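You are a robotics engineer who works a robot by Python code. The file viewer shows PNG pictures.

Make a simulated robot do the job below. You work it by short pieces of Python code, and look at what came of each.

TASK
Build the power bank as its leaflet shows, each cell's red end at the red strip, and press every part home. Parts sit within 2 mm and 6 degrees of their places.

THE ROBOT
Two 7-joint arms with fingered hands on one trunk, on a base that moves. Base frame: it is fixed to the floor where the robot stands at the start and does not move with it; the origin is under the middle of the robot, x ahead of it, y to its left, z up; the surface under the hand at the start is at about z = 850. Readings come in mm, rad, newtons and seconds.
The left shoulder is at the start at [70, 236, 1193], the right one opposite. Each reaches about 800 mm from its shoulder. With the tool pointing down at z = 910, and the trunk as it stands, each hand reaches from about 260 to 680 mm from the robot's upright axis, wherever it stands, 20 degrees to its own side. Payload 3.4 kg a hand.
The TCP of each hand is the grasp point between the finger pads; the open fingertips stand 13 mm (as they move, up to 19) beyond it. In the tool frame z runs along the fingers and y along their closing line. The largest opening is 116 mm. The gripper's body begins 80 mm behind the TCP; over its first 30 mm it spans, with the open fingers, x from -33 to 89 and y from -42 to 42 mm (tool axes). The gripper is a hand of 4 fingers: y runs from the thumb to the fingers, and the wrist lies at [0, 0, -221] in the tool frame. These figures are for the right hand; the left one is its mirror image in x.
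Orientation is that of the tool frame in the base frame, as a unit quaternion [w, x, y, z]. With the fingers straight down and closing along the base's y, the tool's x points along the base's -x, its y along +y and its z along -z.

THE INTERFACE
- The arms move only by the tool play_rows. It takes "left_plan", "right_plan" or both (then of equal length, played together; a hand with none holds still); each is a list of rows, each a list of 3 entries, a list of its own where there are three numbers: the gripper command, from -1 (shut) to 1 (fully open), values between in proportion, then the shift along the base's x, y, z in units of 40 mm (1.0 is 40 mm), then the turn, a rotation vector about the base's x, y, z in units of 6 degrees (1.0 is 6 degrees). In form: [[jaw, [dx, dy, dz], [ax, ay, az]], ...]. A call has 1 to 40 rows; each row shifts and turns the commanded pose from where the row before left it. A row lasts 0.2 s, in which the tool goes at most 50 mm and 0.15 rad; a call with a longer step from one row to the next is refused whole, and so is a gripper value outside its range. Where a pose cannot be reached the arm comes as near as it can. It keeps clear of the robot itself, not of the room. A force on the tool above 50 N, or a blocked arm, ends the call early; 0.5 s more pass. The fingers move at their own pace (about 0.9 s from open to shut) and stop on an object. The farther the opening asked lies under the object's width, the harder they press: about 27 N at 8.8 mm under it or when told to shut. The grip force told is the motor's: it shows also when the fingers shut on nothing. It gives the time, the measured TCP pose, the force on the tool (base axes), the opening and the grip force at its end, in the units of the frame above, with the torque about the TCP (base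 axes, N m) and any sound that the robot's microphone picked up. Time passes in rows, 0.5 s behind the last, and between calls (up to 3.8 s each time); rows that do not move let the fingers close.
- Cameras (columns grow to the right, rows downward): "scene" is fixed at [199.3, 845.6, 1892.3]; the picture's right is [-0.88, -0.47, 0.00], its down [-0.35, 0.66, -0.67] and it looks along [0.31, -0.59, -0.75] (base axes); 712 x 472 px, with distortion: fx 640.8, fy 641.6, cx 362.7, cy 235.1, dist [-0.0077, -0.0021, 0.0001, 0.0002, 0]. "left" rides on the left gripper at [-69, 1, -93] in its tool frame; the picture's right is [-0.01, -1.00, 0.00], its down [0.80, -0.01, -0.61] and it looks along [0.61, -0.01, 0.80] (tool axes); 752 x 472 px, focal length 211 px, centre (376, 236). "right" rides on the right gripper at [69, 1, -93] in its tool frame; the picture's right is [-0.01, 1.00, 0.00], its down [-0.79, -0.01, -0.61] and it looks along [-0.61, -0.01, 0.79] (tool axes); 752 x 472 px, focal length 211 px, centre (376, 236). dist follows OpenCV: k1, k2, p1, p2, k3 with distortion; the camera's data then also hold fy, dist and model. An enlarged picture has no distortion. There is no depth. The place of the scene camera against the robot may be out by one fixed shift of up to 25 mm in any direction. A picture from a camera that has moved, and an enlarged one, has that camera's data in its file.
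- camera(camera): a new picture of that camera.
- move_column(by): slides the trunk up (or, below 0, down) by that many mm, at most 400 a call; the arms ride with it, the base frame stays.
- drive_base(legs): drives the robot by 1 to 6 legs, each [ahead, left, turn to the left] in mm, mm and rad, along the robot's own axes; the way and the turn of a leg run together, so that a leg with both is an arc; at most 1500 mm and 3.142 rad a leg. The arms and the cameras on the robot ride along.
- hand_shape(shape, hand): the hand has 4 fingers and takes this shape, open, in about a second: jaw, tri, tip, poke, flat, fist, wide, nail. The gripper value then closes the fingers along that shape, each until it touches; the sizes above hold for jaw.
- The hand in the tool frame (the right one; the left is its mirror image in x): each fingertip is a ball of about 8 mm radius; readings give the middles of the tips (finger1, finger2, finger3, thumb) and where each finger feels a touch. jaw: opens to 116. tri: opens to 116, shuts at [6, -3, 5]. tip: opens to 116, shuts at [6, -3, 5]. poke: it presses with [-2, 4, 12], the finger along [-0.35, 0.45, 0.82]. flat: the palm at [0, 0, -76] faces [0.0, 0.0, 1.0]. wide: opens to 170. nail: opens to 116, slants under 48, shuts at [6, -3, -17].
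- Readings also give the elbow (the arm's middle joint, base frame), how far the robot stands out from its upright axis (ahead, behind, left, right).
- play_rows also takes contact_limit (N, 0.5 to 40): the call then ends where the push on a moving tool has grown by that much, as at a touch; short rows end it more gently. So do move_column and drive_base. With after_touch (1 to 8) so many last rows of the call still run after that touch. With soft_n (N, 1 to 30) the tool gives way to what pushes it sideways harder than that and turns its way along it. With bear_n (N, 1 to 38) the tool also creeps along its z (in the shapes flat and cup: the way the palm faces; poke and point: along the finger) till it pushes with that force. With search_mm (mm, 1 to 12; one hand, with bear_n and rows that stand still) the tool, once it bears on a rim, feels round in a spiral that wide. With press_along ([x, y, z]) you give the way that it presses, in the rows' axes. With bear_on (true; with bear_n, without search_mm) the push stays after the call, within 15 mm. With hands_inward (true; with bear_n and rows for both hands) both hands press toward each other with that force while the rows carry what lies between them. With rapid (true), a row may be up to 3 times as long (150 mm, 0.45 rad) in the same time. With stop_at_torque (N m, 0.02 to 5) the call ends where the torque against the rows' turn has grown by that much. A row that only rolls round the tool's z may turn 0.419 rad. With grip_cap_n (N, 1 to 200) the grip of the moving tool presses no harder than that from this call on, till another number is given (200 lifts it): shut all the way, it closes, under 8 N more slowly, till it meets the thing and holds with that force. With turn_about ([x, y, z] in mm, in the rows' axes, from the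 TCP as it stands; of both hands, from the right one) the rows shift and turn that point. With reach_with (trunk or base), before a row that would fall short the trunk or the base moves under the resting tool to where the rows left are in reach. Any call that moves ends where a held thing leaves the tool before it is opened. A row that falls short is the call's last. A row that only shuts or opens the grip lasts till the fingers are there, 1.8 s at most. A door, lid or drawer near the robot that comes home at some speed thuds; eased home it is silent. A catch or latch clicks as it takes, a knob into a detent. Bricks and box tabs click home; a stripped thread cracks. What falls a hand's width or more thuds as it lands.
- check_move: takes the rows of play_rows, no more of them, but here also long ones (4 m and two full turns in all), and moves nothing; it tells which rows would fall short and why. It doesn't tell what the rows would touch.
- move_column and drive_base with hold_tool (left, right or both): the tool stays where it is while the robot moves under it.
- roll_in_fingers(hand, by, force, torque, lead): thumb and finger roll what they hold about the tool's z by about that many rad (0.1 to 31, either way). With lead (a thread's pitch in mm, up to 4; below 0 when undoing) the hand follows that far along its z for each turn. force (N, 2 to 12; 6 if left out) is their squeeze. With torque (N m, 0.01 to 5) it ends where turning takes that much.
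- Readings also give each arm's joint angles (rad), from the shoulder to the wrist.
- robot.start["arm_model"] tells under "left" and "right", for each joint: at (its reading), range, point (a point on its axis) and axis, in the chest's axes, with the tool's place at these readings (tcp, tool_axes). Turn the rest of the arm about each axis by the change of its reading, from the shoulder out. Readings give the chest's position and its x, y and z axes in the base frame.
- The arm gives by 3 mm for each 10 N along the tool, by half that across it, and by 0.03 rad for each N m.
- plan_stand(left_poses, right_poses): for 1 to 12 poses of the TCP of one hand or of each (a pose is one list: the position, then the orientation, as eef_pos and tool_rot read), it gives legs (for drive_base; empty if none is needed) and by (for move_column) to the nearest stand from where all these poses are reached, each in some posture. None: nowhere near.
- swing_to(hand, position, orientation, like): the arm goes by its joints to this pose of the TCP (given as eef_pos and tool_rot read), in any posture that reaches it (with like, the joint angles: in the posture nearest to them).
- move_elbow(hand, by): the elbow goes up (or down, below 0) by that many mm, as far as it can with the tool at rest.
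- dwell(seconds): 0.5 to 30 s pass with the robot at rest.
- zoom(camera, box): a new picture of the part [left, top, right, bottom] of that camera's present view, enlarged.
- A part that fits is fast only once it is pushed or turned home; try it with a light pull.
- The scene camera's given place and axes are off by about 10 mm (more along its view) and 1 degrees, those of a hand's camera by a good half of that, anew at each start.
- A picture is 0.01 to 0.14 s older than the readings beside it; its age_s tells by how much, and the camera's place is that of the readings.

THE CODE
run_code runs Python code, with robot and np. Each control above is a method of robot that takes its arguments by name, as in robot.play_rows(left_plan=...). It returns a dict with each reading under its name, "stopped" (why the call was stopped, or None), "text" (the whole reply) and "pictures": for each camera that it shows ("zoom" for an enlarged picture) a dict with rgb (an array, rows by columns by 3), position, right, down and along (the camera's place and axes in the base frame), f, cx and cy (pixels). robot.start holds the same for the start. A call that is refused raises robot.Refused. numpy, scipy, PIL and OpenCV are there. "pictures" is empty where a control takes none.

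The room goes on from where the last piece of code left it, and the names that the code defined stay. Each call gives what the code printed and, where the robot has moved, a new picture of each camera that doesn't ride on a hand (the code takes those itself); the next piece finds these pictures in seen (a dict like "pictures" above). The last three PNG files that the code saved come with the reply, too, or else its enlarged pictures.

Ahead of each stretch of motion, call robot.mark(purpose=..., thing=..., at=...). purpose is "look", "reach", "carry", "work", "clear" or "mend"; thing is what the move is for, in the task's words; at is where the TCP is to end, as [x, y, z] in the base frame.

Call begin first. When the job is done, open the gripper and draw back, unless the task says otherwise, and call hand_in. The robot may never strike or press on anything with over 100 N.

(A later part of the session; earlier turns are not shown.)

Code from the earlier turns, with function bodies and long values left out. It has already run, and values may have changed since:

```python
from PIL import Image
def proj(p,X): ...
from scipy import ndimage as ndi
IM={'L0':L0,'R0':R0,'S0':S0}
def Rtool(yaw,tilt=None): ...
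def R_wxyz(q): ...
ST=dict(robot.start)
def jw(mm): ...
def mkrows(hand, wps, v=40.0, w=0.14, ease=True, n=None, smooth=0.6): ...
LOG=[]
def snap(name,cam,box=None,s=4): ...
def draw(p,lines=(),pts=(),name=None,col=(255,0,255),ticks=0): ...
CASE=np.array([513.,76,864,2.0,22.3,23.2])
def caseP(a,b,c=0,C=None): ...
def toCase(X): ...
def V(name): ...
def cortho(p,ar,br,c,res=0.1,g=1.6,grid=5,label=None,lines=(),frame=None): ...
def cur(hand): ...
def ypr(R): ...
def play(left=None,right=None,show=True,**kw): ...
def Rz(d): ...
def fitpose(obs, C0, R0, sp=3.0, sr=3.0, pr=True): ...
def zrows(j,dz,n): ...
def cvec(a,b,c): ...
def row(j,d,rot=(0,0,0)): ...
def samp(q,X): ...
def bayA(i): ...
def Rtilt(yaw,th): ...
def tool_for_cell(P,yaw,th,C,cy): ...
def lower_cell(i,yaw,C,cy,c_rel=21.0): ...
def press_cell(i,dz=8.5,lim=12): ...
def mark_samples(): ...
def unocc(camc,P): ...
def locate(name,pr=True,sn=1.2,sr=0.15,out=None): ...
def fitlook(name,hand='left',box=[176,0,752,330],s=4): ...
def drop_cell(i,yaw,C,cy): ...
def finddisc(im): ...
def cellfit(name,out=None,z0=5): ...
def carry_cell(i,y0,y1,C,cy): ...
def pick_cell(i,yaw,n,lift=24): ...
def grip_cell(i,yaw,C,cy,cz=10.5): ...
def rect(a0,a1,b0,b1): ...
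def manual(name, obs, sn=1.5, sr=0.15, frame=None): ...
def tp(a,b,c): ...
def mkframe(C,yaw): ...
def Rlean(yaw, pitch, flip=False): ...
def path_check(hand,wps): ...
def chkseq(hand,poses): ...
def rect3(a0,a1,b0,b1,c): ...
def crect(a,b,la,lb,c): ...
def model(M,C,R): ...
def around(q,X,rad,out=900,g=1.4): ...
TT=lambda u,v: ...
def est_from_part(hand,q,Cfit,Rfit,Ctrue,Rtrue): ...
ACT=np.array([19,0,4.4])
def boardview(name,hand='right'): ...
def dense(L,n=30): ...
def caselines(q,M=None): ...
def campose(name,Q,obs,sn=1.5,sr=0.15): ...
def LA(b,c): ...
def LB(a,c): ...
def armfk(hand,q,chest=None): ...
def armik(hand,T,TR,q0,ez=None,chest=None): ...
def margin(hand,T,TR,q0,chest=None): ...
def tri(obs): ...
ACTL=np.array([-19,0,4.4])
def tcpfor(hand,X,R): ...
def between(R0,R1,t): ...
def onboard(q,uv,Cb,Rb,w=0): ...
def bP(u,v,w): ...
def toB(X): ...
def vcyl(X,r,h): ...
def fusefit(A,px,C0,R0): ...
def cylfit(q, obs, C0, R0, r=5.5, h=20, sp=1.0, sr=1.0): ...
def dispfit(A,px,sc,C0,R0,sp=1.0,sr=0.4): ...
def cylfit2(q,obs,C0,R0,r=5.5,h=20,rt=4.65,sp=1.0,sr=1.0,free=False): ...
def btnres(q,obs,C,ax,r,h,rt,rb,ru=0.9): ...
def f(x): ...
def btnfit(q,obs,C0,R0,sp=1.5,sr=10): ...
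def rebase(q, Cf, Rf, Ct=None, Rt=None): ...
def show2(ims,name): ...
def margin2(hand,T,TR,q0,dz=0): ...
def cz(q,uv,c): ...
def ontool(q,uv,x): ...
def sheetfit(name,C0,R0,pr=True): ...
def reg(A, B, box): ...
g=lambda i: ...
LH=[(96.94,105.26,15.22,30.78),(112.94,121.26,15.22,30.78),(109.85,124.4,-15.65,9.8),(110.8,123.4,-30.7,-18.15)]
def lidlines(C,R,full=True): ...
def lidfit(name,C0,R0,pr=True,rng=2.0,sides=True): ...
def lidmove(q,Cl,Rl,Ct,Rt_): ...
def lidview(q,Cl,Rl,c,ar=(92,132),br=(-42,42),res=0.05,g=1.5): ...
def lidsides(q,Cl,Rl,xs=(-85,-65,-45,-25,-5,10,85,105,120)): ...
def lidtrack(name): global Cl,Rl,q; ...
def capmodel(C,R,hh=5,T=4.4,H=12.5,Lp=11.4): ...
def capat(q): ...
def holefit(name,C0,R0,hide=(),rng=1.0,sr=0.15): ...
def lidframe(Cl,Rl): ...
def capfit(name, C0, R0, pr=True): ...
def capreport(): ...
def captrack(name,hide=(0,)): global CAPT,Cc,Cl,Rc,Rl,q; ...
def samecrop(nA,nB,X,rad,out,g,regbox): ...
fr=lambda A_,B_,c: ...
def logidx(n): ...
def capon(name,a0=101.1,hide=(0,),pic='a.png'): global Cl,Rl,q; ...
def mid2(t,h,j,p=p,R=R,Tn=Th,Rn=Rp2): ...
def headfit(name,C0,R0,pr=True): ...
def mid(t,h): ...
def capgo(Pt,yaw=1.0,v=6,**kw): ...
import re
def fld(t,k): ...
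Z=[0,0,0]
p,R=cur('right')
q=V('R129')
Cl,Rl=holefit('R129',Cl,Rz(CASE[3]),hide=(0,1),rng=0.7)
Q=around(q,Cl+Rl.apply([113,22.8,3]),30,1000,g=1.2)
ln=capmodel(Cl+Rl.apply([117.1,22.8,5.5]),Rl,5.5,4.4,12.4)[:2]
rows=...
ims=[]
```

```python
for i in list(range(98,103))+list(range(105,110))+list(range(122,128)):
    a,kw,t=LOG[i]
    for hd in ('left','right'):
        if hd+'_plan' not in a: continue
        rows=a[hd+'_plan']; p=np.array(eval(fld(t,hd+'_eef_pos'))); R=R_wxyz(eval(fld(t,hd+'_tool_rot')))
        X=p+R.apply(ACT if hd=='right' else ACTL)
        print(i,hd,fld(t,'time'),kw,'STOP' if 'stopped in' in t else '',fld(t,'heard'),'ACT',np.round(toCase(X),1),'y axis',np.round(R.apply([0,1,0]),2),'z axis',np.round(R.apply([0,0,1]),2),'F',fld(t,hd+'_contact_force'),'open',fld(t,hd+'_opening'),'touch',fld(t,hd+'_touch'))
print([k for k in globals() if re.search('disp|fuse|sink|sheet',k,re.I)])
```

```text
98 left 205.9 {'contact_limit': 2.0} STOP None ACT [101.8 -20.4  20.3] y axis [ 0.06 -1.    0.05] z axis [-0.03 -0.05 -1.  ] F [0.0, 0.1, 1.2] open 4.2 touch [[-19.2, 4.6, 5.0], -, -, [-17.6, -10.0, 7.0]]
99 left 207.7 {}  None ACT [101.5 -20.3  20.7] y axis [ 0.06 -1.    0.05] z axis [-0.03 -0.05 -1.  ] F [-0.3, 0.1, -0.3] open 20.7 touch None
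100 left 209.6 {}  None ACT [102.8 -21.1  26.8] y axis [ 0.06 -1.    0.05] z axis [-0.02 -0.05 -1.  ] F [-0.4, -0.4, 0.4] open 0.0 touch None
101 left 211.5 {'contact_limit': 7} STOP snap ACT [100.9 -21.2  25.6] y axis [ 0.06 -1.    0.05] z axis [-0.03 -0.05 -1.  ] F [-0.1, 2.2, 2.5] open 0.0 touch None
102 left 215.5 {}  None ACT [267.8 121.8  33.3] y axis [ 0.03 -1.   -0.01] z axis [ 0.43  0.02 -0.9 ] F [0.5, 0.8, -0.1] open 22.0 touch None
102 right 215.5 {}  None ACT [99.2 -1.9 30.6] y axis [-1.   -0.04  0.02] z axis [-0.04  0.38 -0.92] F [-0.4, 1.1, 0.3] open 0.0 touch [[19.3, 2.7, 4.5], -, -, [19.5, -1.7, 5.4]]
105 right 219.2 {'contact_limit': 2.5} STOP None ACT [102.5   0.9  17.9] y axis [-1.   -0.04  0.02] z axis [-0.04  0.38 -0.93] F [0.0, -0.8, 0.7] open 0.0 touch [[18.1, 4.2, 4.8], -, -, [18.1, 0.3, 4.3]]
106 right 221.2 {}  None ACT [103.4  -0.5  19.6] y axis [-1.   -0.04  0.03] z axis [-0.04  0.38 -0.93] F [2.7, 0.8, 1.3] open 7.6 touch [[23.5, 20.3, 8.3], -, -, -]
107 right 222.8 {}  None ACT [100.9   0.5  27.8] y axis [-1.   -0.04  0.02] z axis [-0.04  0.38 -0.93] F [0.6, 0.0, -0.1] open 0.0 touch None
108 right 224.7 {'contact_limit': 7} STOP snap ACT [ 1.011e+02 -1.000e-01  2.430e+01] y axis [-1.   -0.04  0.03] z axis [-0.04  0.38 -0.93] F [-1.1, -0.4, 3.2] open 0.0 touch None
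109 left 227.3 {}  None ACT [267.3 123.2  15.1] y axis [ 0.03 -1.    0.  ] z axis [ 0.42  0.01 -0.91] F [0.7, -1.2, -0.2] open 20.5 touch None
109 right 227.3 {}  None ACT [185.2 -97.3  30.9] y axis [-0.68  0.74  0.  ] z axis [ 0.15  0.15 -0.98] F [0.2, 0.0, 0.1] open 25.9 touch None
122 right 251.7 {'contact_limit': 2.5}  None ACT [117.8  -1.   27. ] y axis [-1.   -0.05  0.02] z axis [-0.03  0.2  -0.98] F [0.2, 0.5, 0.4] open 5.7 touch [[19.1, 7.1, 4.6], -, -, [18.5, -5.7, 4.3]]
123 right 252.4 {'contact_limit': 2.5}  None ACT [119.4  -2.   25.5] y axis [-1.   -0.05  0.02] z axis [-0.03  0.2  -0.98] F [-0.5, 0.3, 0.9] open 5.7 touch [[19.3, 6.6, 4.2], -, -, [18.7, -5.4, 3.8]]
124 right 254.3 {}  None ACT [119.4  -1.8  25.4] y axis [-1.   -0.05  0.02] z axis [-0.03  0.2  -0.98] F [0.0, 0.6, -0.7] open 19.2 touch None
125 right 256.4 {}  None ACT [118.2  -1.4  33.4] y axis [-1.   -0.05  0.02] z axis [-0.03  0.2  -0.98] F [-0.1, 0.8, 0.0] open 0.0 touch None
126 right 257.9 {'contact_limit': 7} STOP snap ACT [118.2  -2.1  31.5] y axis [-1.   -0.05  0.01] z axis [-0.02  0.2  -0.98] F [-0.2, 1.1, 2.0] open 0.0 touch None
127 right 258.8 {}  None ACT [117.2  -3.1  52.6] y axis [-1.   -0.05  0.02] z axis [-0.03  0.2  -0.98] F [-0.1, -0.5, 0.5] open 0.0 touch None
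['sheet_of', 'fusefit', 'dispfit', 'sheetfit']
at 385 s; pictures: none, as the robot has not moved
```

```python
p,R=cur('right')
q=V('R129'); A=Rl.inv().apply(q['T']+q['TR'].apply(ACT)-Cl); print(A)
d=np.array([117.0,24.0,17.5])-A
robot.mark(purpose='work',thing='second cap',at=[float(x) for x in p+cvec(d[0],d[1],13-A[2])])
rows=[row(-1,cvec(0,0,3.5),Z),row(jw(7),cvec(d[0]*.5,d[1]*.45,0.5),Z),row(jw(7),cvec(d[0]*.5,d[1]*.55,0),Z),row(jw(7),cvec(0,0,d[2]-4),Z)]+zrows(jw(7),-8,8)
r=play(right=rows,contact_limit=7)
snap('R130','right'); snap('L130','left')
q=V('R130')
Cl,Rl=holefit('R130',Cl,Rz(CASE[3]),hide=(0,1),rng=2.2); Cl,Rl=holefit('R130',Cl,Rz(CASE[3]),hide=(0,1),rng=0.7)
print('ACT',Rl.inv().apply(q['T']+q['TR'].apply(ACT)-Cl))
im=cortho(q,(92,126),(10,36),4.0,0.04,1.5,1,frame=lidframe(Cl,Rl),lines=[[(a-5.7,13.7),(a+5.7,13.7),(a+5.7,31.1),(a-5.7,31.1),(a-5.7,13.7)] for a in (100.9,116.9)])
show2([im,around(V('L130'),caseP(112,24,32),30,1000)['rgb']],'i.png')
```

```text
[116.07743991  30.39907229  15.41450501]
t=387.9 stopped=stopped in row 12 (right hand): the force on the tool changed by as much as was asked; the commanded pose now lies on the row's line, as far along as the tool got
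  left pos [527.2, 246.4, 985.5] ypr [ 1.2497e+02 -6.0000e-02 -3.6000e-01] F [-0.2, -0.4, 0.4] M [-0.01, 0.02, 0.02] open 115.8 grip 0.1 elbow [373.4, 484.3, 1102.7]
  right pos [609.7, 106.2, 907.4] ypr [-177.1   -12.     -2.38] F [-1.6, -0.9, 4.8] M [-0.06, -0.06, -0.04] open 6.8 grip 0.1 elbow [500.4, -162.9, 1096.1]
  * right_touch : [[20.1, 10.0, 10.7], None, None, None]
  * right joints allow a turn about the tool's z of : [3.491, -2.443]
  * heard : snap
  * stopped in row 12 (right hand) : the force on the tool changed by as much as was asked; the commanded pose now lies on the row's line, as far along as the tool got
  est right [609.7 106.2 907.4] case [98.4 23.4 45.9] reading in case [98.4 23.4 45.9]
pos(case) [110.39   0.93  25.03] ypr(case) [ 0.03 -0.03  0.03] sd [0.24 0.16 0.39 0.15 0.15 0.13]
 res [ 0.06  0.06  0.06  0.06 -1.1   0.1   0.04 -0.01 -0.05  0.   -0.04 -0.04
 -0.04 -0.04 -0.04  0.04  0.04  0.04 -0.01  0.06  0.07  0.07  0.07 -0.06
 -0.01 -0.06 -0.05]
pos(case) [110.22   0.8   24.74] ypr(case) [ 0.04 -0.    0.04] sd [0.2  0.12 0.32 0.14 0.15 0.13]
 res [ 0.03  0.05  0.09  0.04 -0.04 -0.06 -0.02 -0.15  0.03  0.    0.02 -0.
 -0.03 -0.06 -0.05 -0.05  0.05  0.02 -0.01  0.01  0.04  0.07  0.03  0.08
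 -0.05 -0.   -0.05  0.  ]
ACT [116.2283657   23.82679462  13.03287367]
at 388 s; pictures: scene, i.png
```

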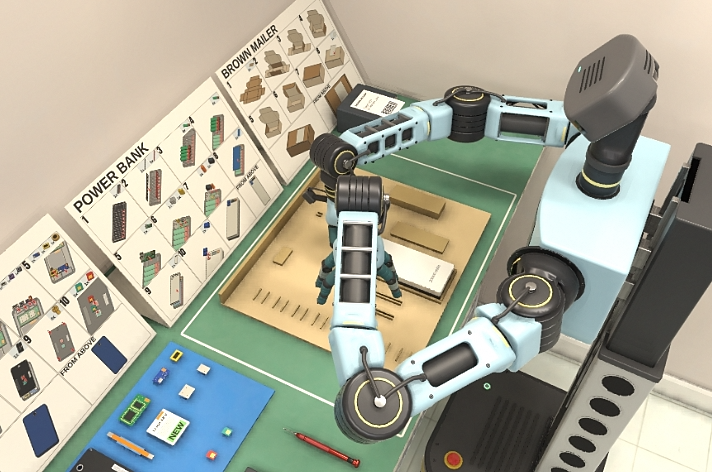

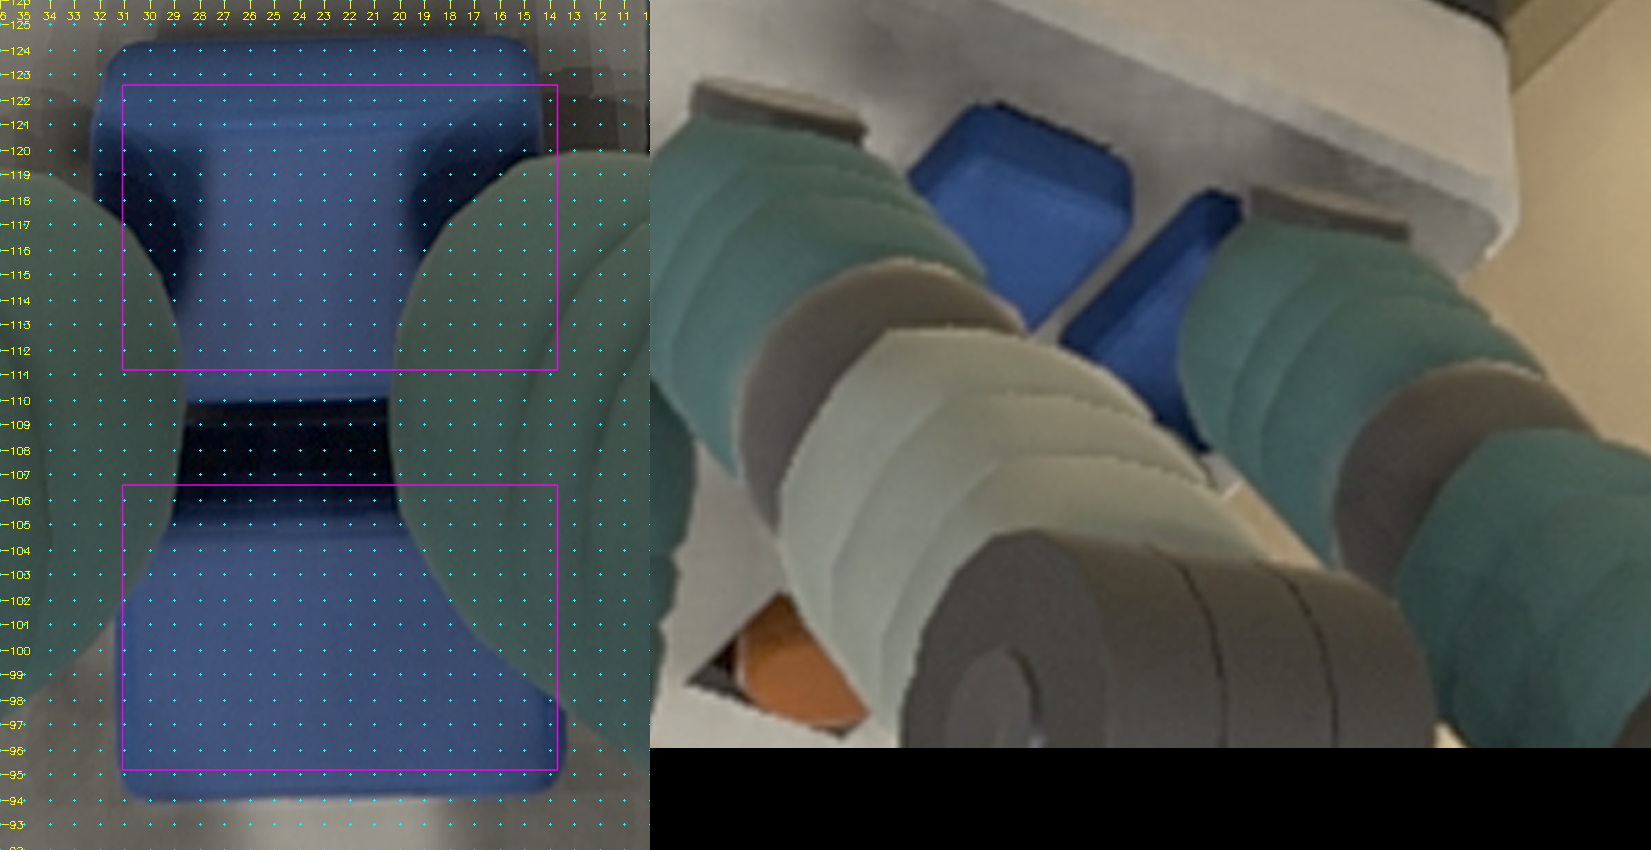

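```python
print(ACT,ACTL)
for i in [5,6,7,8,131,132,133,137,150,152]+list(range(155,164)):
    a,kw,t=LOG[i]
    for hd in ('left','right'):
        if hd+'_plan' not in a: continue
        p=np.array(eval(fld(t,hd+'_eef_pos'))); R=R_wxyz(eval(fld(t,hd+'_tool_rot')))
        print(i,hd,fld(t,'time'),kw,'STOP' if 'stopped in' in t else '',fld(t,'heard'),'TCP',np.round(toCase(p),1),'x',np.round(R.apply([1,0,0]),2),'F',fld(t,hd+'_contact_force'),'open',fld(t,hd+'_opening'),'touch',fld(t,hd+'_touch'),'tips',fld(t,hd+'_fingertips'))
Image.fromarray(V('L130')['rgb']).resize((1600,int(1600*V('L130')['rgb'].shape[0]/V('L130')['rgb'].shape[1]))).save('j.png')
```

```text
[19.   0.   4.4] [-19.    0.    4.4]
5 left 11.0 {'contact_limit': 5}  None TCP [-15.4  35.6  20.5] x [-1.   -0.05  0.01] F [0.6, -0.8, 1.7] open 10.8 touch [[-19.2, 1.4, 1.5], [18.2, 1.5, 2.2], [18.8, -1.9, 1.2], [-18.7, -1.9, 1.8]] tips [[-19.5, 5.3, 0.7], [19.7, 5.9, 0.9], [19.3, -6.5, 2.4], [-19.2, -7.7, 0.9]]
6 left 12.8 {'contact_limit': 14}  snap TCP [-15.2  35.6  19.1] x [-1.   -0.05  0.  ] F [-1.9, 2.1, 12.7] open 10.7 touch [[-19.4, 1.2, 1.8], [18.4, 1.2, 3.1], [18.6, -1.7, 0.7], [-18.5, -2.5, 0.8]] tips [[-19.5, 5.3, 0.7], [19.7, 5.9, 0.9], [19.8, -6.1, 0.6], [-19.2, -7.7, 0.9]]
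7 left 13.9 {}  None TCP [-15.2  35.7  19.6] x [-1.   -0.05  0.  ] F [0.6, 0.0, 2.1] open 10.9 touch [[-18.5, 0.1, 1.3], [19.0, 1.2, 1.5], [18.9, -1.4, 1.3], [-18.8, -1.6, 0.5]] tips [[-19.5, 5.3, 0.7], [19.7, 5.9, 0.9], [18.8, -6.5, 1.7], [-19.5, -6.9, 2.0]]
8 left 14.9 {}  pop TCP [-15.5  36.5  22.2] x [-1.   -0.05  0.  ] F [0.5, 0.2, -0.9] open 10.8 touch [[-18.6, -0.3, 0.4], [18.9, 0.7, 2.8], [18.1, -1.6, 1.5], [-18.8, -1.3, 0.6]] tips [[-19.5, 5.3, 0.7], [19.7, 5.9, 0.9], [19.6, -6.0, 1.2], [-19.5, -6.9, 2.0]]
131 right 267.0 {'grip_cap_n': 10}  None TCP [  3.4 -95.8  12.2] x [ 1.    0.04 -0.  ] F [-0.2, -0.3, 3.9] open 60.6 touch [[18.4, 31.4, 7.4], [-19.7, 32.2, 7.5], [-19.6, -31.9, 7.0], [17.5, -32.2, 7.0]] tips [[19.1, 37.5, 5.2], [-19.1, 36.9, 4.7], [-19.2, -37.6, 4.7], [17.9, -37.9, 4.9]]
132 right 268.6 {}  None TCP [  2.6 -96.9   9.4] x [1.   0.04 0.  ] F [-1.0, 0.6, 5.6] open 64.7 touch [[17.8, 43.7, 12.7], [-18.7, 42.5, 12.1], [-19.1, -42.5, 12.0], [19.6, -45.2, 12.5]] tips [[19.4, 38.5, 4.7], [-19.1, 39.2, 5.3], [-19.3, -40.3, 4.9], [18.4, -41.8, 4.9]]
133 right 269.6 {'grip_cap_n': 14}  None TCP [  3.1 -96.9   9.3] x [ 1.    0.04 -0.  ] F [-1.0, -0.2, 5.6] open 57.7 touch [[19.2, 32.2, 5.0], [-19.4, 32.3, 4.5], [-19.0, -32.0, 5.1], [18.3, -31.6, 5.4]] tips [[19.3, 36.6, 5.4], [-18.7, 37.4, 5.7], [-19.1, -36.9, 4.7], [18.0, -37.1, 4.4]]
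137 right 275.5 {'grip_cap_n': 6}  None TCP [  4.5 -94.2  17.2] x [ 1.    0.04 -0.  ] F [-0.8, 0.4, 6.7] open 40.1 touch [[15.9, 30.9, 12.7], [-21.8, 31.3, 13.1], [-15.8, -30.6, 12.6], [16.3, -30.4, 11.5]] tips [[19.1, 29.3, 4.8], [-18.8, 28.4, 4.2], [-18.9, -28.1, 5.8], [18.6, -28.6, 5.1]]
150 right 299.3 {'contact_limit': 14} STOP snap, snap TCP [ 0.7  0.  31.8] x [1.   0.03 0.  ] F [-0.2, -0.2, 2.9] open 58.3 touch [[19.0, 35.6, 12.4], [-19.2, 36.0, 12.7], [-19.5, -36.0, 13.1], [19.1, -35.9, 11.9]] tips [[19.0, 36.6, 5.1], [-18.8, 37.2, 4.9], [-19.0, -36.3, 5.0], [18.7, -36.3, 5.0]]
152 right 304.2 {'contact_limit': 9} STOP None TCP [ 0.9  1.5 33.5] x [ 1.    0.03 -0.  ] F [0.2, -0.1, 3.6] open 19.9 touch [[18.9, 20.5, 13.8], [-18.8, 19.1, 14.7], [-19.4, -20.2, 14.5], -] tips [[18.7, 17.3, 5.2], [-19.3, 18.2, 5.3], [-19.5, -17.4, 4.9], [18.7, -16.8, 3.9]]
155 right 308.8 {}  None TCP [  72.5 -189.8   50.7] x [1.   0.03 0.  ] F [0.1, -0.2, -0.5] open 114.5 touch None tips [[19.6, 65.6, 4.4], [-19.5, 65.7, 4.0], [-18.1, -65.7, 4.9], [18.9, -65.9, 4.6]]
156 right 310.8 {'contact_limit': 4}  None TCP [  77.3 -189.7   15.4] x [ 1.    0.04 -0.  ] F [-0.1, -0.4, 0.5] open 97.8 touch None tips [[19.0, 56.4, 5.3], [-19.0, 56.9, 5.1], [-19.5, -57.2, 4.8], [19.2, -56.5, 5.2]]
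157 right 312.8 {'grip_cap_n': 12}  None TCP [  77.6 -189.4   15.9] x [ 1.    0.04 -0.  ] F [1.0, -0.8, 0.5] open 75.1 touch [[19.9, 38.1, 4.2], [-19.7, 38.0, 4.2], [-18.9, -39.1, 5.4], [18.2, -41.5, 5.0]] tips [[19.5, 42.8, 5.7], [-19.0, 43.0, 6.0], [-19.1, -45.9, 4.4], [19.2, -46.3, 5.1]]
158 right 313.9 {}  None TCP [  77.1 -188.5   32.6] x [ 1.    0.04 -0.  ] F [0.8, -0.1, -0.6] open 75.1 touch [[18.4, 37.8, 5.6], [-18.7, 38.2, 4.9], [-19.2, -40.3, 5.4], [19.0, -41.3, 4.6]] tips [[19.5, 42.8, 5.7], [-19.0, 43.0, 6.0], [-19.1, -45.9, 4.4], [19.2, -46.3, 5.1]]
159 right 316.6 {}  None TCP [43.   0.1 44.6] x [ 1.    0.03 -0.01] F [0.5, -0.8, -0.5] open 75.1 touch [[19.2, 37.9, 4.5], [-19.3, 38.0, 4.6], [-18.6, -39.8, 4.9], [18.6, -41.1, 5.0]] tips [[19.5, 42.8, 5.7], [-19.0, 43.0, 6.0], [-19.1, -45.9, 4.4], [19.2, -46.3, 5.1]]
160 right 317.8 {'contact_limit': 3}  None TCP [44.  -1.1 35. ] x [ 1.    0.03 -0.01] F [0.0, 0.1, -1.3] open 75.1 touch [[19.3, 38.4, 5.6], [-19.4, 37.1, 5.2], [-19.1, -39.6, 5.1], [19.2, -41.1, 4.4]] tips [[19.5, 42.8, 5.7], [-19.0, 43.0, 6.0], [-19.1, -45.9, 4.4], [19.2, -46.3, 5.1]]
161 right 319.6 {'contact_limit': 2.5}  None TCP [43.7 -0.  27.1] x [ 1.    0.03 -0.01] F [0.2, 1.1, -0.5] open 75.1 touch [[18.7, 38.2, 4.4], [-18.9, 37.9, 5.5], [-18.8, -39.8, 5.0], [18.4, -40.4, 5.5]] tips [[19.5, 42.8, 5.7], [-19.0, 43.0, 6.0], [-19.1, -45.9, 4.4], [19.2, -46.3, 5.1]]
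162 right 320.4 {'contact_limit': 2.5}  None TCP [42.  -0.6 25.4] x [ 1.    0.03 -0.01] F [-0.6, 0.2, -0.5] open 75.1 touch [[19.1, 37.7, 5.7], [-19.0, 38.1, 4.8], [-19.5, -40.4, 4.6], [19.3, -41.3, 5.3]] tips [[19.5, 42.8, 5.7], [-19.0, 43.0, 6.0], [-19.1, -45.9, 4.4], [19.2, -46.3, 5.1]]
163 right 322.4 {'contact_limit': 3} STOP None TCP [44.  -1.3 22.3] x [ 1.    0.03 -0.01] F [-1.4, 1.4, -0.1] open 74.7 touch [[19.7, 37.8, 5.2], [-19.1, 38.1, 4.2], [-18.7, -40.8, 5.6], [18.1, -41.1, 4.7]] tips [[19.5, 42.8, 5.7], [-19.0, 43.0, 6.0], [-19.1, -45.9, 4.4], [19.2, -46.3, 5.1]]
at 388 s; pictures: j.png
```

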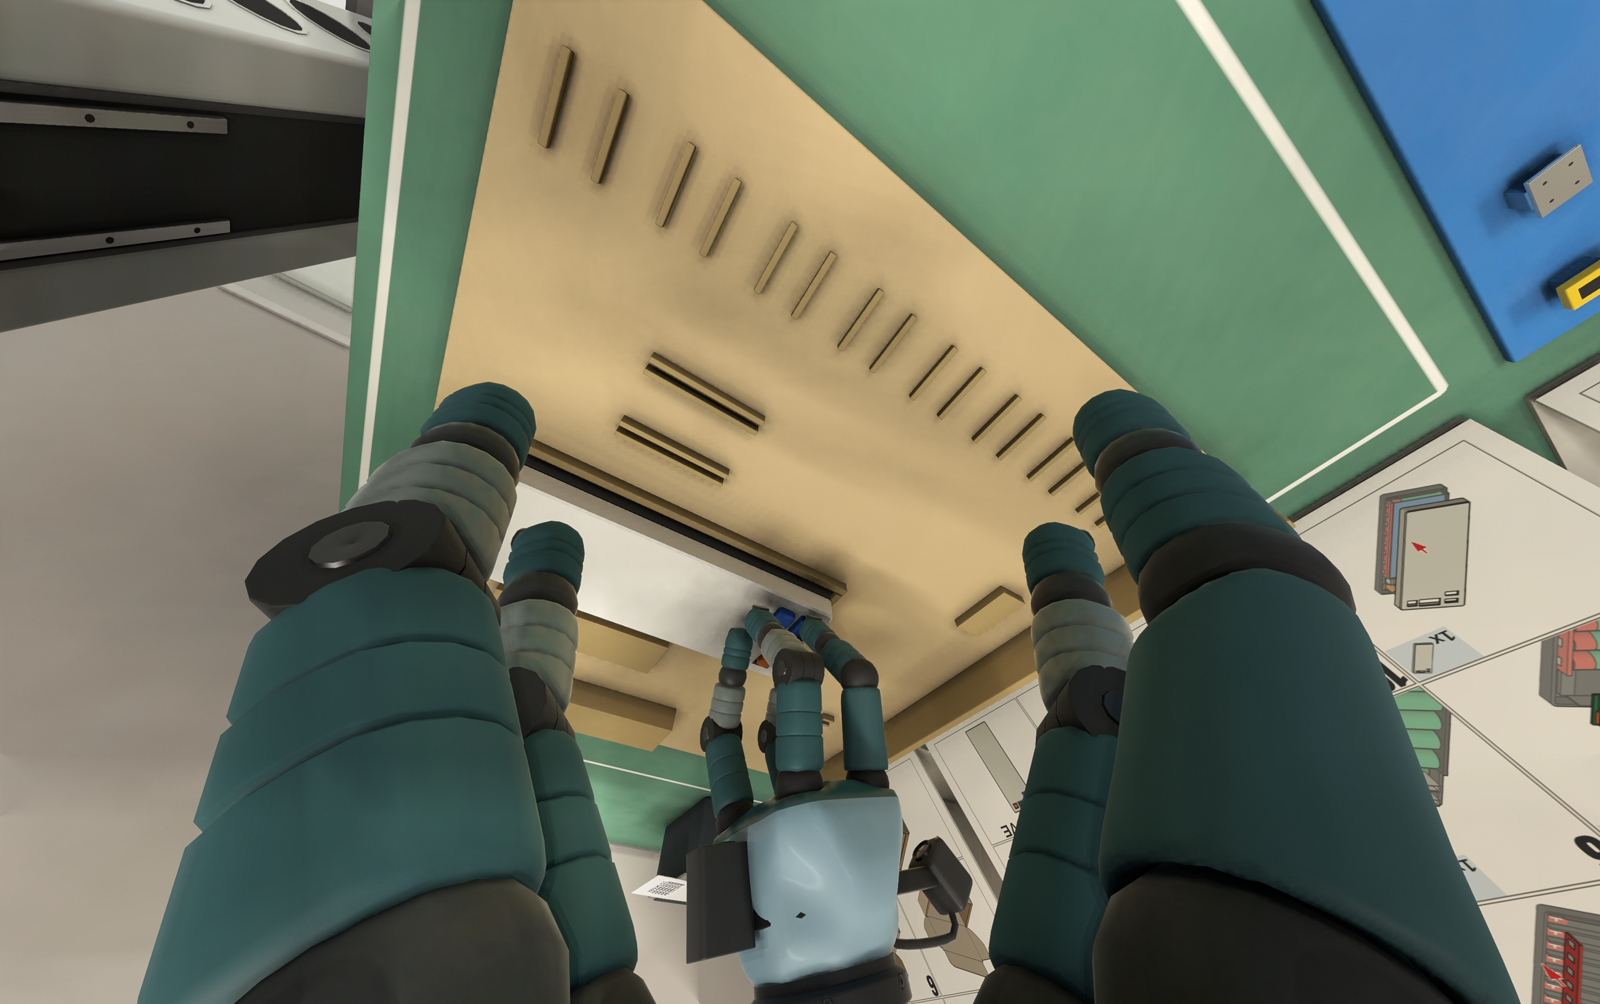

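```python
pL=np.array(ST['left_eef_pos']); RL=R_wxyz(ST['left_tool_rot'])
tips=pL+RL.apply(np.array(ST['left_fingertips']))
print(toCase(tips)); print(proj(V('R130'),tips),V('R130')['rgb'].shape)
Image.fromarray(V('R130')['rgb']).resize((1600,1004)).save('j.png')
# earlier left pictures in which the right hand was open wide
print([k for k in IM.keys()][-70:])
for k in IM:
    if k.startswith('R') and 'tips' in IM[k] and abs(IM[k]['tips'][0][1])>50: print(k,np.round(toCase(IM[k]['tcp'])),IM[k]['tips'][0][1], 'L'+k[1:] in IM)
```

```text
[[-44.99022223 145.92017673 118.13172509]
 [-24.31536518 114.87105909 118.79699183]
 [ 86.5937333  186.43864591 120.12077113]
 [ 66.30493174 217.61869932 120.25788645]]
[[ 897.64586444 1612.31376673]
 [ 997.10859483 1619.2471137 ]
 [-319.36560337 1538.07524144]
 [-288.29663371 1547.84411903]] (1888, 3008, 3)
['R85', 'L85', 'R86', 'R87', 'R88', 'R89', 'R90', 'R91', 'L91', 'R92', 'L92', 'R93', 'L93', 'R94', 'R95', 'L95', 'R96', 'L96', 'R97', 'L97', 'R98', 'R99', 'R100', 'R101', 'R102', 'L102', 'R103', 'R104', 'R105', 'R106', 'L106', 'R107', 'R108', 'R109', 'R110', 'R111', 'R112', 'L112', 'R113', 'L113', 'R114', 'L114', 'R115', 'R116', 'L116', 'R117', 'L117', 'S40', 'R118', 'R119', 'L119', 'R120', 'R121', 'R122', 'R123', 'L123', 'R124', 'L124', 'R125', 'L125', 'R126', 'L126', 'R127', 'L127', 'R128', 'L128', 'R129', 'L129', 'R130', 'L130']
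R0f [  43. -176.  238.] 65.8 True
R88 [  73. -190.   51.] 65.6 False
R89 [  77. -190.   15.] 56.4 False
at 388 s; pictures: j.png
```

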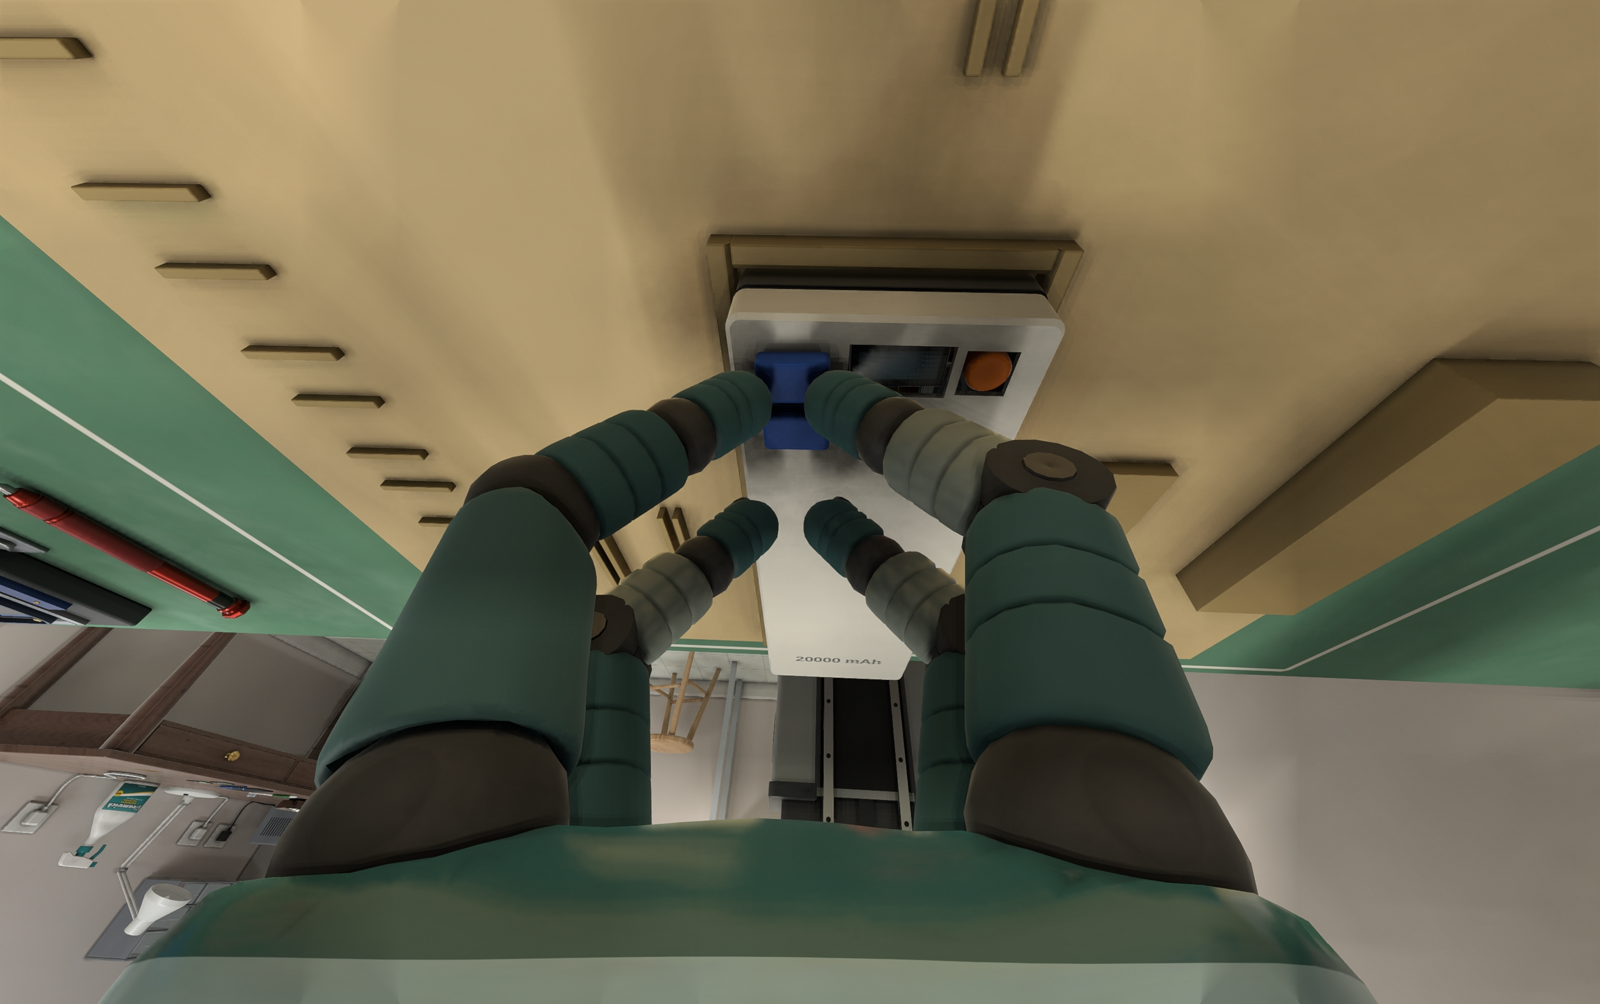

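```python
q=V('R130'); A=Rl.inv().apply(q['T']+q['TR'].apply(ACT)-Cl); p0,R0=cur('right'); A0=p0+R0.apply(ACT)
def actat(a,b,c): return A0+cvec(a-A[0],b-A[1],c-A[2])
print(ypr(R0) if callable(ypr) else '', (Rlean(180+CASE[3],11).inv()*R0).as_rotvec(degrees=True))
R20=Rlean(180+CASE[3],20)
print(R20.apply([0,0,1]),R20.apply([1,0,0]))
wr=[(tcpfor('right',actat(A[0],A[1],21),R0),R0,jw(7)),(tcpfor('right',actat(118.5,0,21),R20),R20,-1),(tcpfor('right',actat(118.5,-3.3,15),R20),R20,-1)]
RLg=Rtool(180+CASE[3])
wl=[(caseP(5,40,75),between(cur('left')[1],RLg,0.85),jw(105)),(caseP(5,0,58),RLg,jw(100)),(caseP(5,0,44),RLg,jw(100))]
rr=mkrows('right',wr,8,0.05); rl=mkrows('left',wl,30,0.13); print(len(rr),len(rl))
n=max(len(rr),len(rl)); rr=mkrows('right',wr,8,0.05,n=n); rl=mkrows('left',wl,30,0.13,n=n)
ext_l=zrows(jw(100),-23,1); ext_r=zrows(-1,-5,1)
print(robot.check_move(left_plan=rl+ext_l,right_plan=rr+ext_r)['text'])
```

```text
[-177.09876302  -12.00106556   -2.3798959 ] [ 2.18474755 -1.02079333 -0.93762972]
[-0.34182752 -0.0114772  -0.93969262] [ 0.93916339  0.03153336 -0.34202014]
7 10
every row is in reach
left fingertips at the last pose, as now bent (base frame): [[501.0, 14.0, 876.0], [539.0, 16.0, 876.0], [535.0, 147.0, 878.0], [498.0, 146.0, 878.0]]
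right fingertips at the last pose, as now bent (base frame): [[631.0, 69.0, 895.0], [595.0, 69.0, 908.0], [595.0, 90.0, 908.0], [630.0, 93.0, 895.0]]
at 388 s; pictures: scene
```

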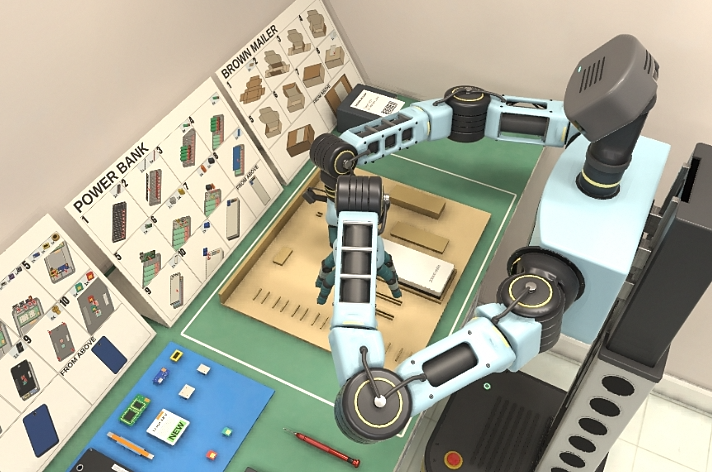

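```python
robot.mark(purpose='mend',thing='lid, to press the blue sheet home',at=[float(x) for x in caseP(5,0,44)])
r=play(left=rl,right=rr)
snap('R131','right'); snap('L131','left')
q=V('R131')
print(toCase(Cl))
Image.fromarray(q['rgb']).resize((1500,941)).save('j.png')
Image.fromarray(V('L131')['rgb']).resize((1500,941)).save('k.png')
```

```text
t=390.5 stopped=None
  left pos [518.8, 82.5, 905.0] ypr [-1.7805e+02 -1.1000e-01 -3.5000e-01] F [-0.4, -0.4, -0.9] M [0.01, -0.02, 0.03] open 101.3 grip 0.0 elbow [446.7, 342.7, 1260.9]
  right pos [614.5, 80.0, 911.0] ypr [-177.82  -20.04    0.2 ] F [1.0, 0.3, -0.9] M [-0.02, -0.03, -0.01] open 0.0 grip 7.5 elbow [500.1, -155.1, 1098.7]
  * left joints allow a turn about the tool's z of : [6.109, -0.524]
  * right joints allow a turn about the tool's z of : [3.491, -2.443]
  est left [517.1  79.6 905.5] case [ 5.  0. 44.] reading in case [ 6.8  2.8 43.5]
  est right [614.2  79.7 911.7] case [102.   -3.2  50.3] reading in case [102.3  -2.9  49.5]
[ 1.21742997  0.72054956 24.73215731]
at 391 s; pictures: scene, j.png, k.png
```

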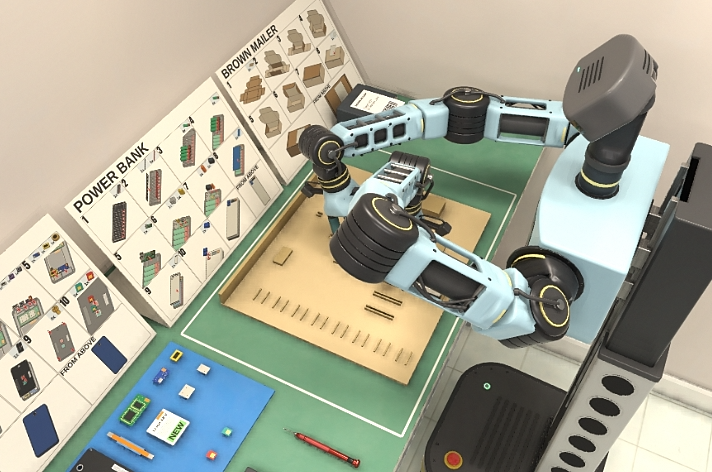

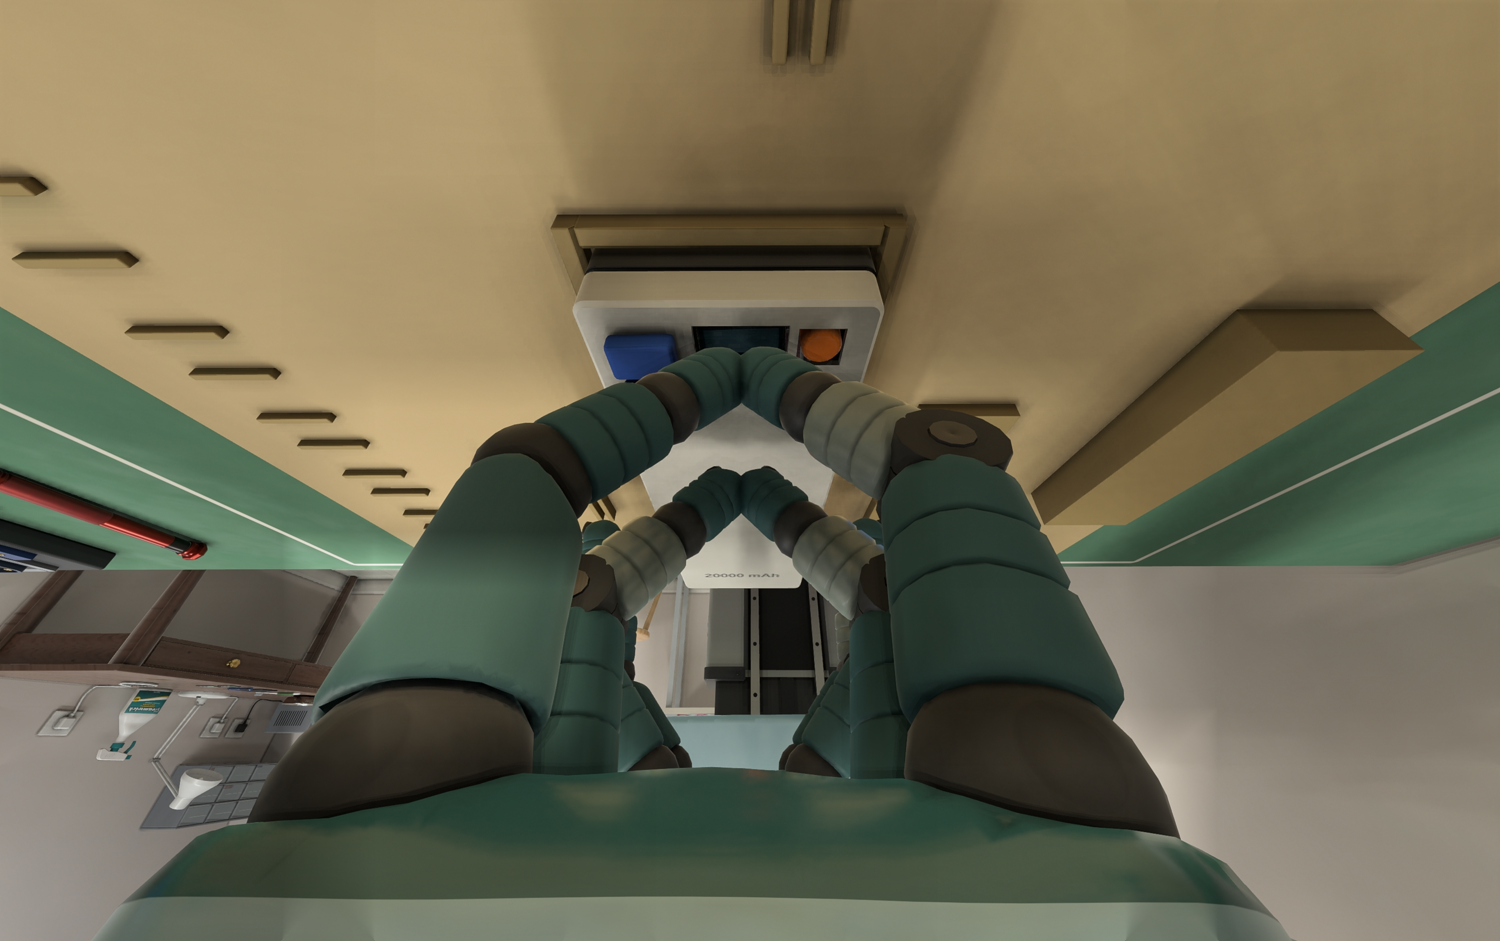

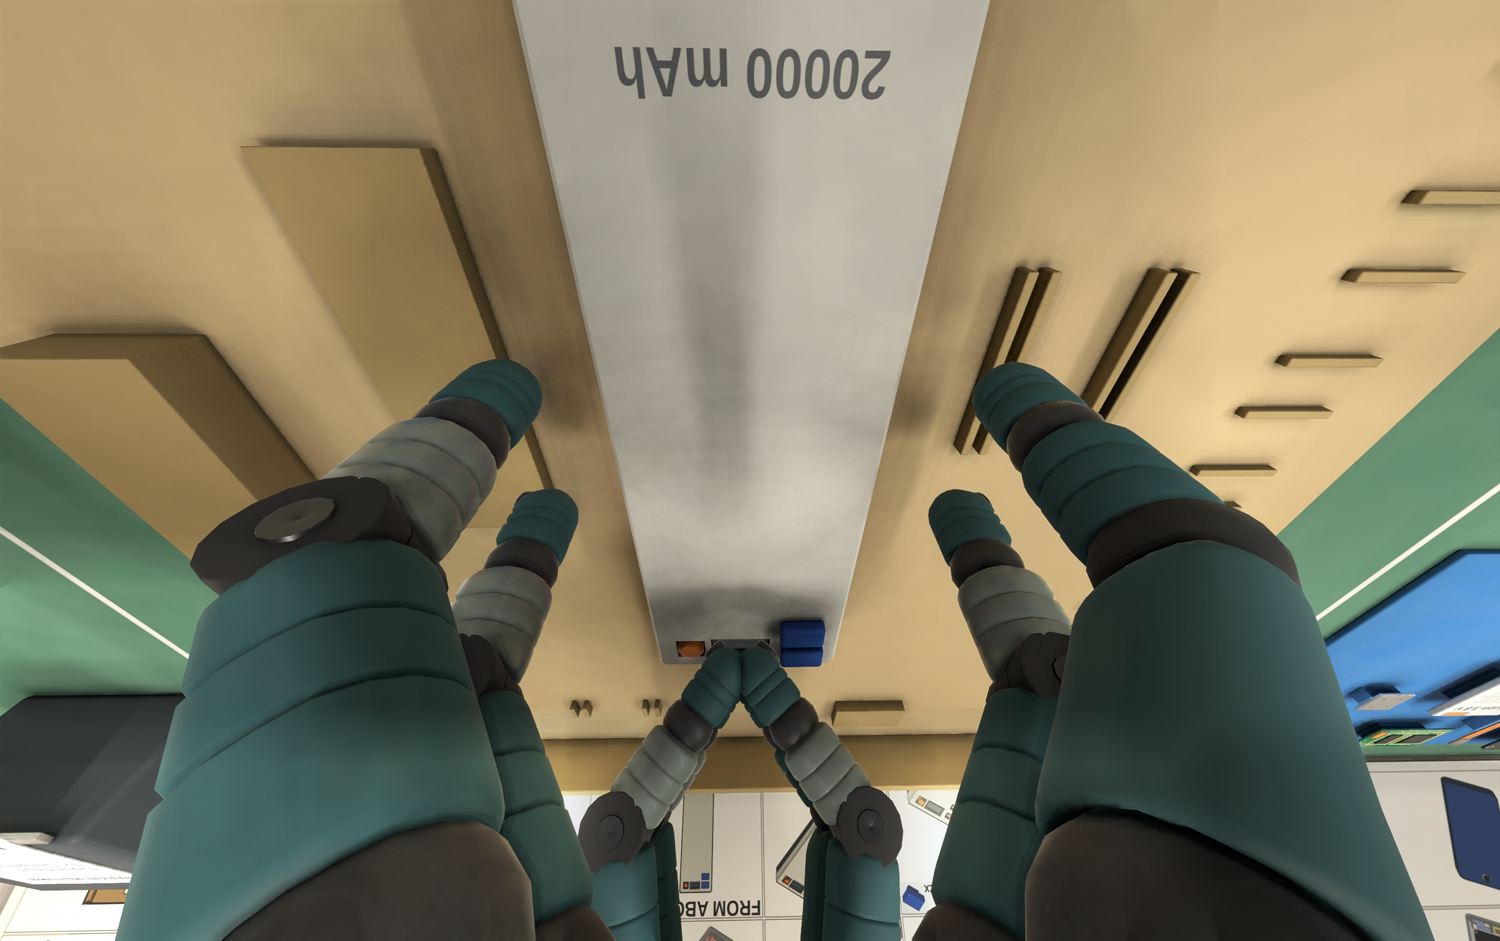

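```python
q=V('R131')
def holefit2(name,C0,R0,rng,use):
    global LH
    return holefit(name,C0,R0,hide=[i for i in range(4) if i not in use],rng=rng)
Cl,Rl=holefit2('R131',Cl,Rz(CASE[3]),2.5,(2,3)); Cl,Rl=holefit2('R131',Cl,Rz(CASE[3]),0.7,(2,3))
print('ACT',Rl.inv().apply(q['T']+q['TR'].apply(ACT)-Cl),toCase(Cl))
def lidsil(name,C0,R0,rng=4,sr=1.0,aa=(-65,-50,-35,-20,-5,10,30,50,70,90,110)):
    q=V(name); im=ndi.gaussian_filter(q['rgb'].astype(float),(1,1,0)); sat=(im[...,0]-im[...,2])/(im.sum(2)+1); obs=[]
    for sg in (1,-1):
        P0,P1=(-90,sg*39.2,-1.5),(125,sg*39.2,-1.5)
        for a in aa:
            s=np.linspace(-rng,rng,161); uv=proj(q,C0+R0.apply(np.array([a,sg*39.2,-1.5])+np.outer(s,(0,sg,0))))
            if uv.min()<3 or uv[:,0].max()>sat.shape[1]-3 or uv[:,1].max()>sat.shape[0]-3: continue
            v=ndi.map_coordinates(sat,[uv[:,1]-.5,uv[:,0]-.5],order=1); lo,hi=v[:8].mean(),v[-8:].mean()
            if hi-lo<0.06: continue
            obs.append((q,(P0,P1),uv[np.argmax(v>(lo+hi)/2)]))
    return obs
qL=V('L131'); CL,RL_=caseP(0,0,24.3),Rz(CASE[3])
for rng in (6,2): CL,RL_=fitpose(lidsil('L131',CL,RL_,rng),CL,RL_,sp=3,sr=0.4,pr=True)
print('left TCP in lid frame',RL_.inv().apply(qL['T']-CL),(RL_.inv()*qL['TR']).as_euler('ZYX',degrees=True))
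a=draw(around(q,Cl+Rl.apply([117,0,0]),48,1000,g=1.3),lidlines(Cl,Rl))
b=draw(around(qL,CL+RL_.apply([117,0,5]),48,1000,g=1.3),lidlines(CL,RL_))
show2([a,b],'j.png')
```

```text
pos(case) [109.53   0.86  23.83] ypr(case) [ 0.04 -0.01  0.06] sd [0.27 0.08 0.33 0.14 0.15 0.14]
 res [-1.5   0.25  0.06 -0.03 -0.02 -0.06 -0.05  0.03 -0.03 -0.03 -0.02  0.03
  0.03  0.03  0.13 -0.01  0.05  0.    0.01]
pos(case) [109.2    0.77  23.41] ypr(case) [ 0.07 -0.01  0.02] sd [0.23 0.06 0.27 0.14 0.15 0.14]
 res [ 0.03 -0.18 -0.07  0.06  0.11 -0.12 -0.02 -0.    0.01 -0.08  0.09  0.06
  0.01 -0.04  0.01  0.03 -0.01  0.03  0.04 -0.    0.01  0.    0.02]
ACT [120.13078012  -2.47567774  14.86464675] [ 0.19667871  0.6366069  23.39435196]
pos(case) [-0.    0.25 25.19] ypr(case) [ 0.02 -0.01  0.08] sd [3.   0.16 0.1  0.4  0.1  0.04]
 res [ 0.08  0.02  0.02  0.03 -0.04 -0.03 -0.02 -0.08 -0.14 -0.14  5.55 -0.
  0.    0.01  0.01  0.02 -0.05 -0.04  0.03  0.04 -0.03 -0.02]
pos(case) [-0.    0.28 25.18] ypr(case) [ 0.06 -0.09  0.08] sd [3.   0.16 0.09 0.4  0.09 0.04]
 res [ 0.02  0.01  0.   -0.   -0.03  0.01  0.01 -0.01 -0.01  0.01  0.01 -0.01
 -0.   -0.    0.02  0.   -0.04 -0.02  0.03  0.06 -0.01 -0.03]
left TCP in lid frame [ 6.11483228  1.64179095 18.47847755] [-1.90152495e-01  1.38148907e-01 -1.79760055e+02]
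at 391 s; pictures: j.png
```

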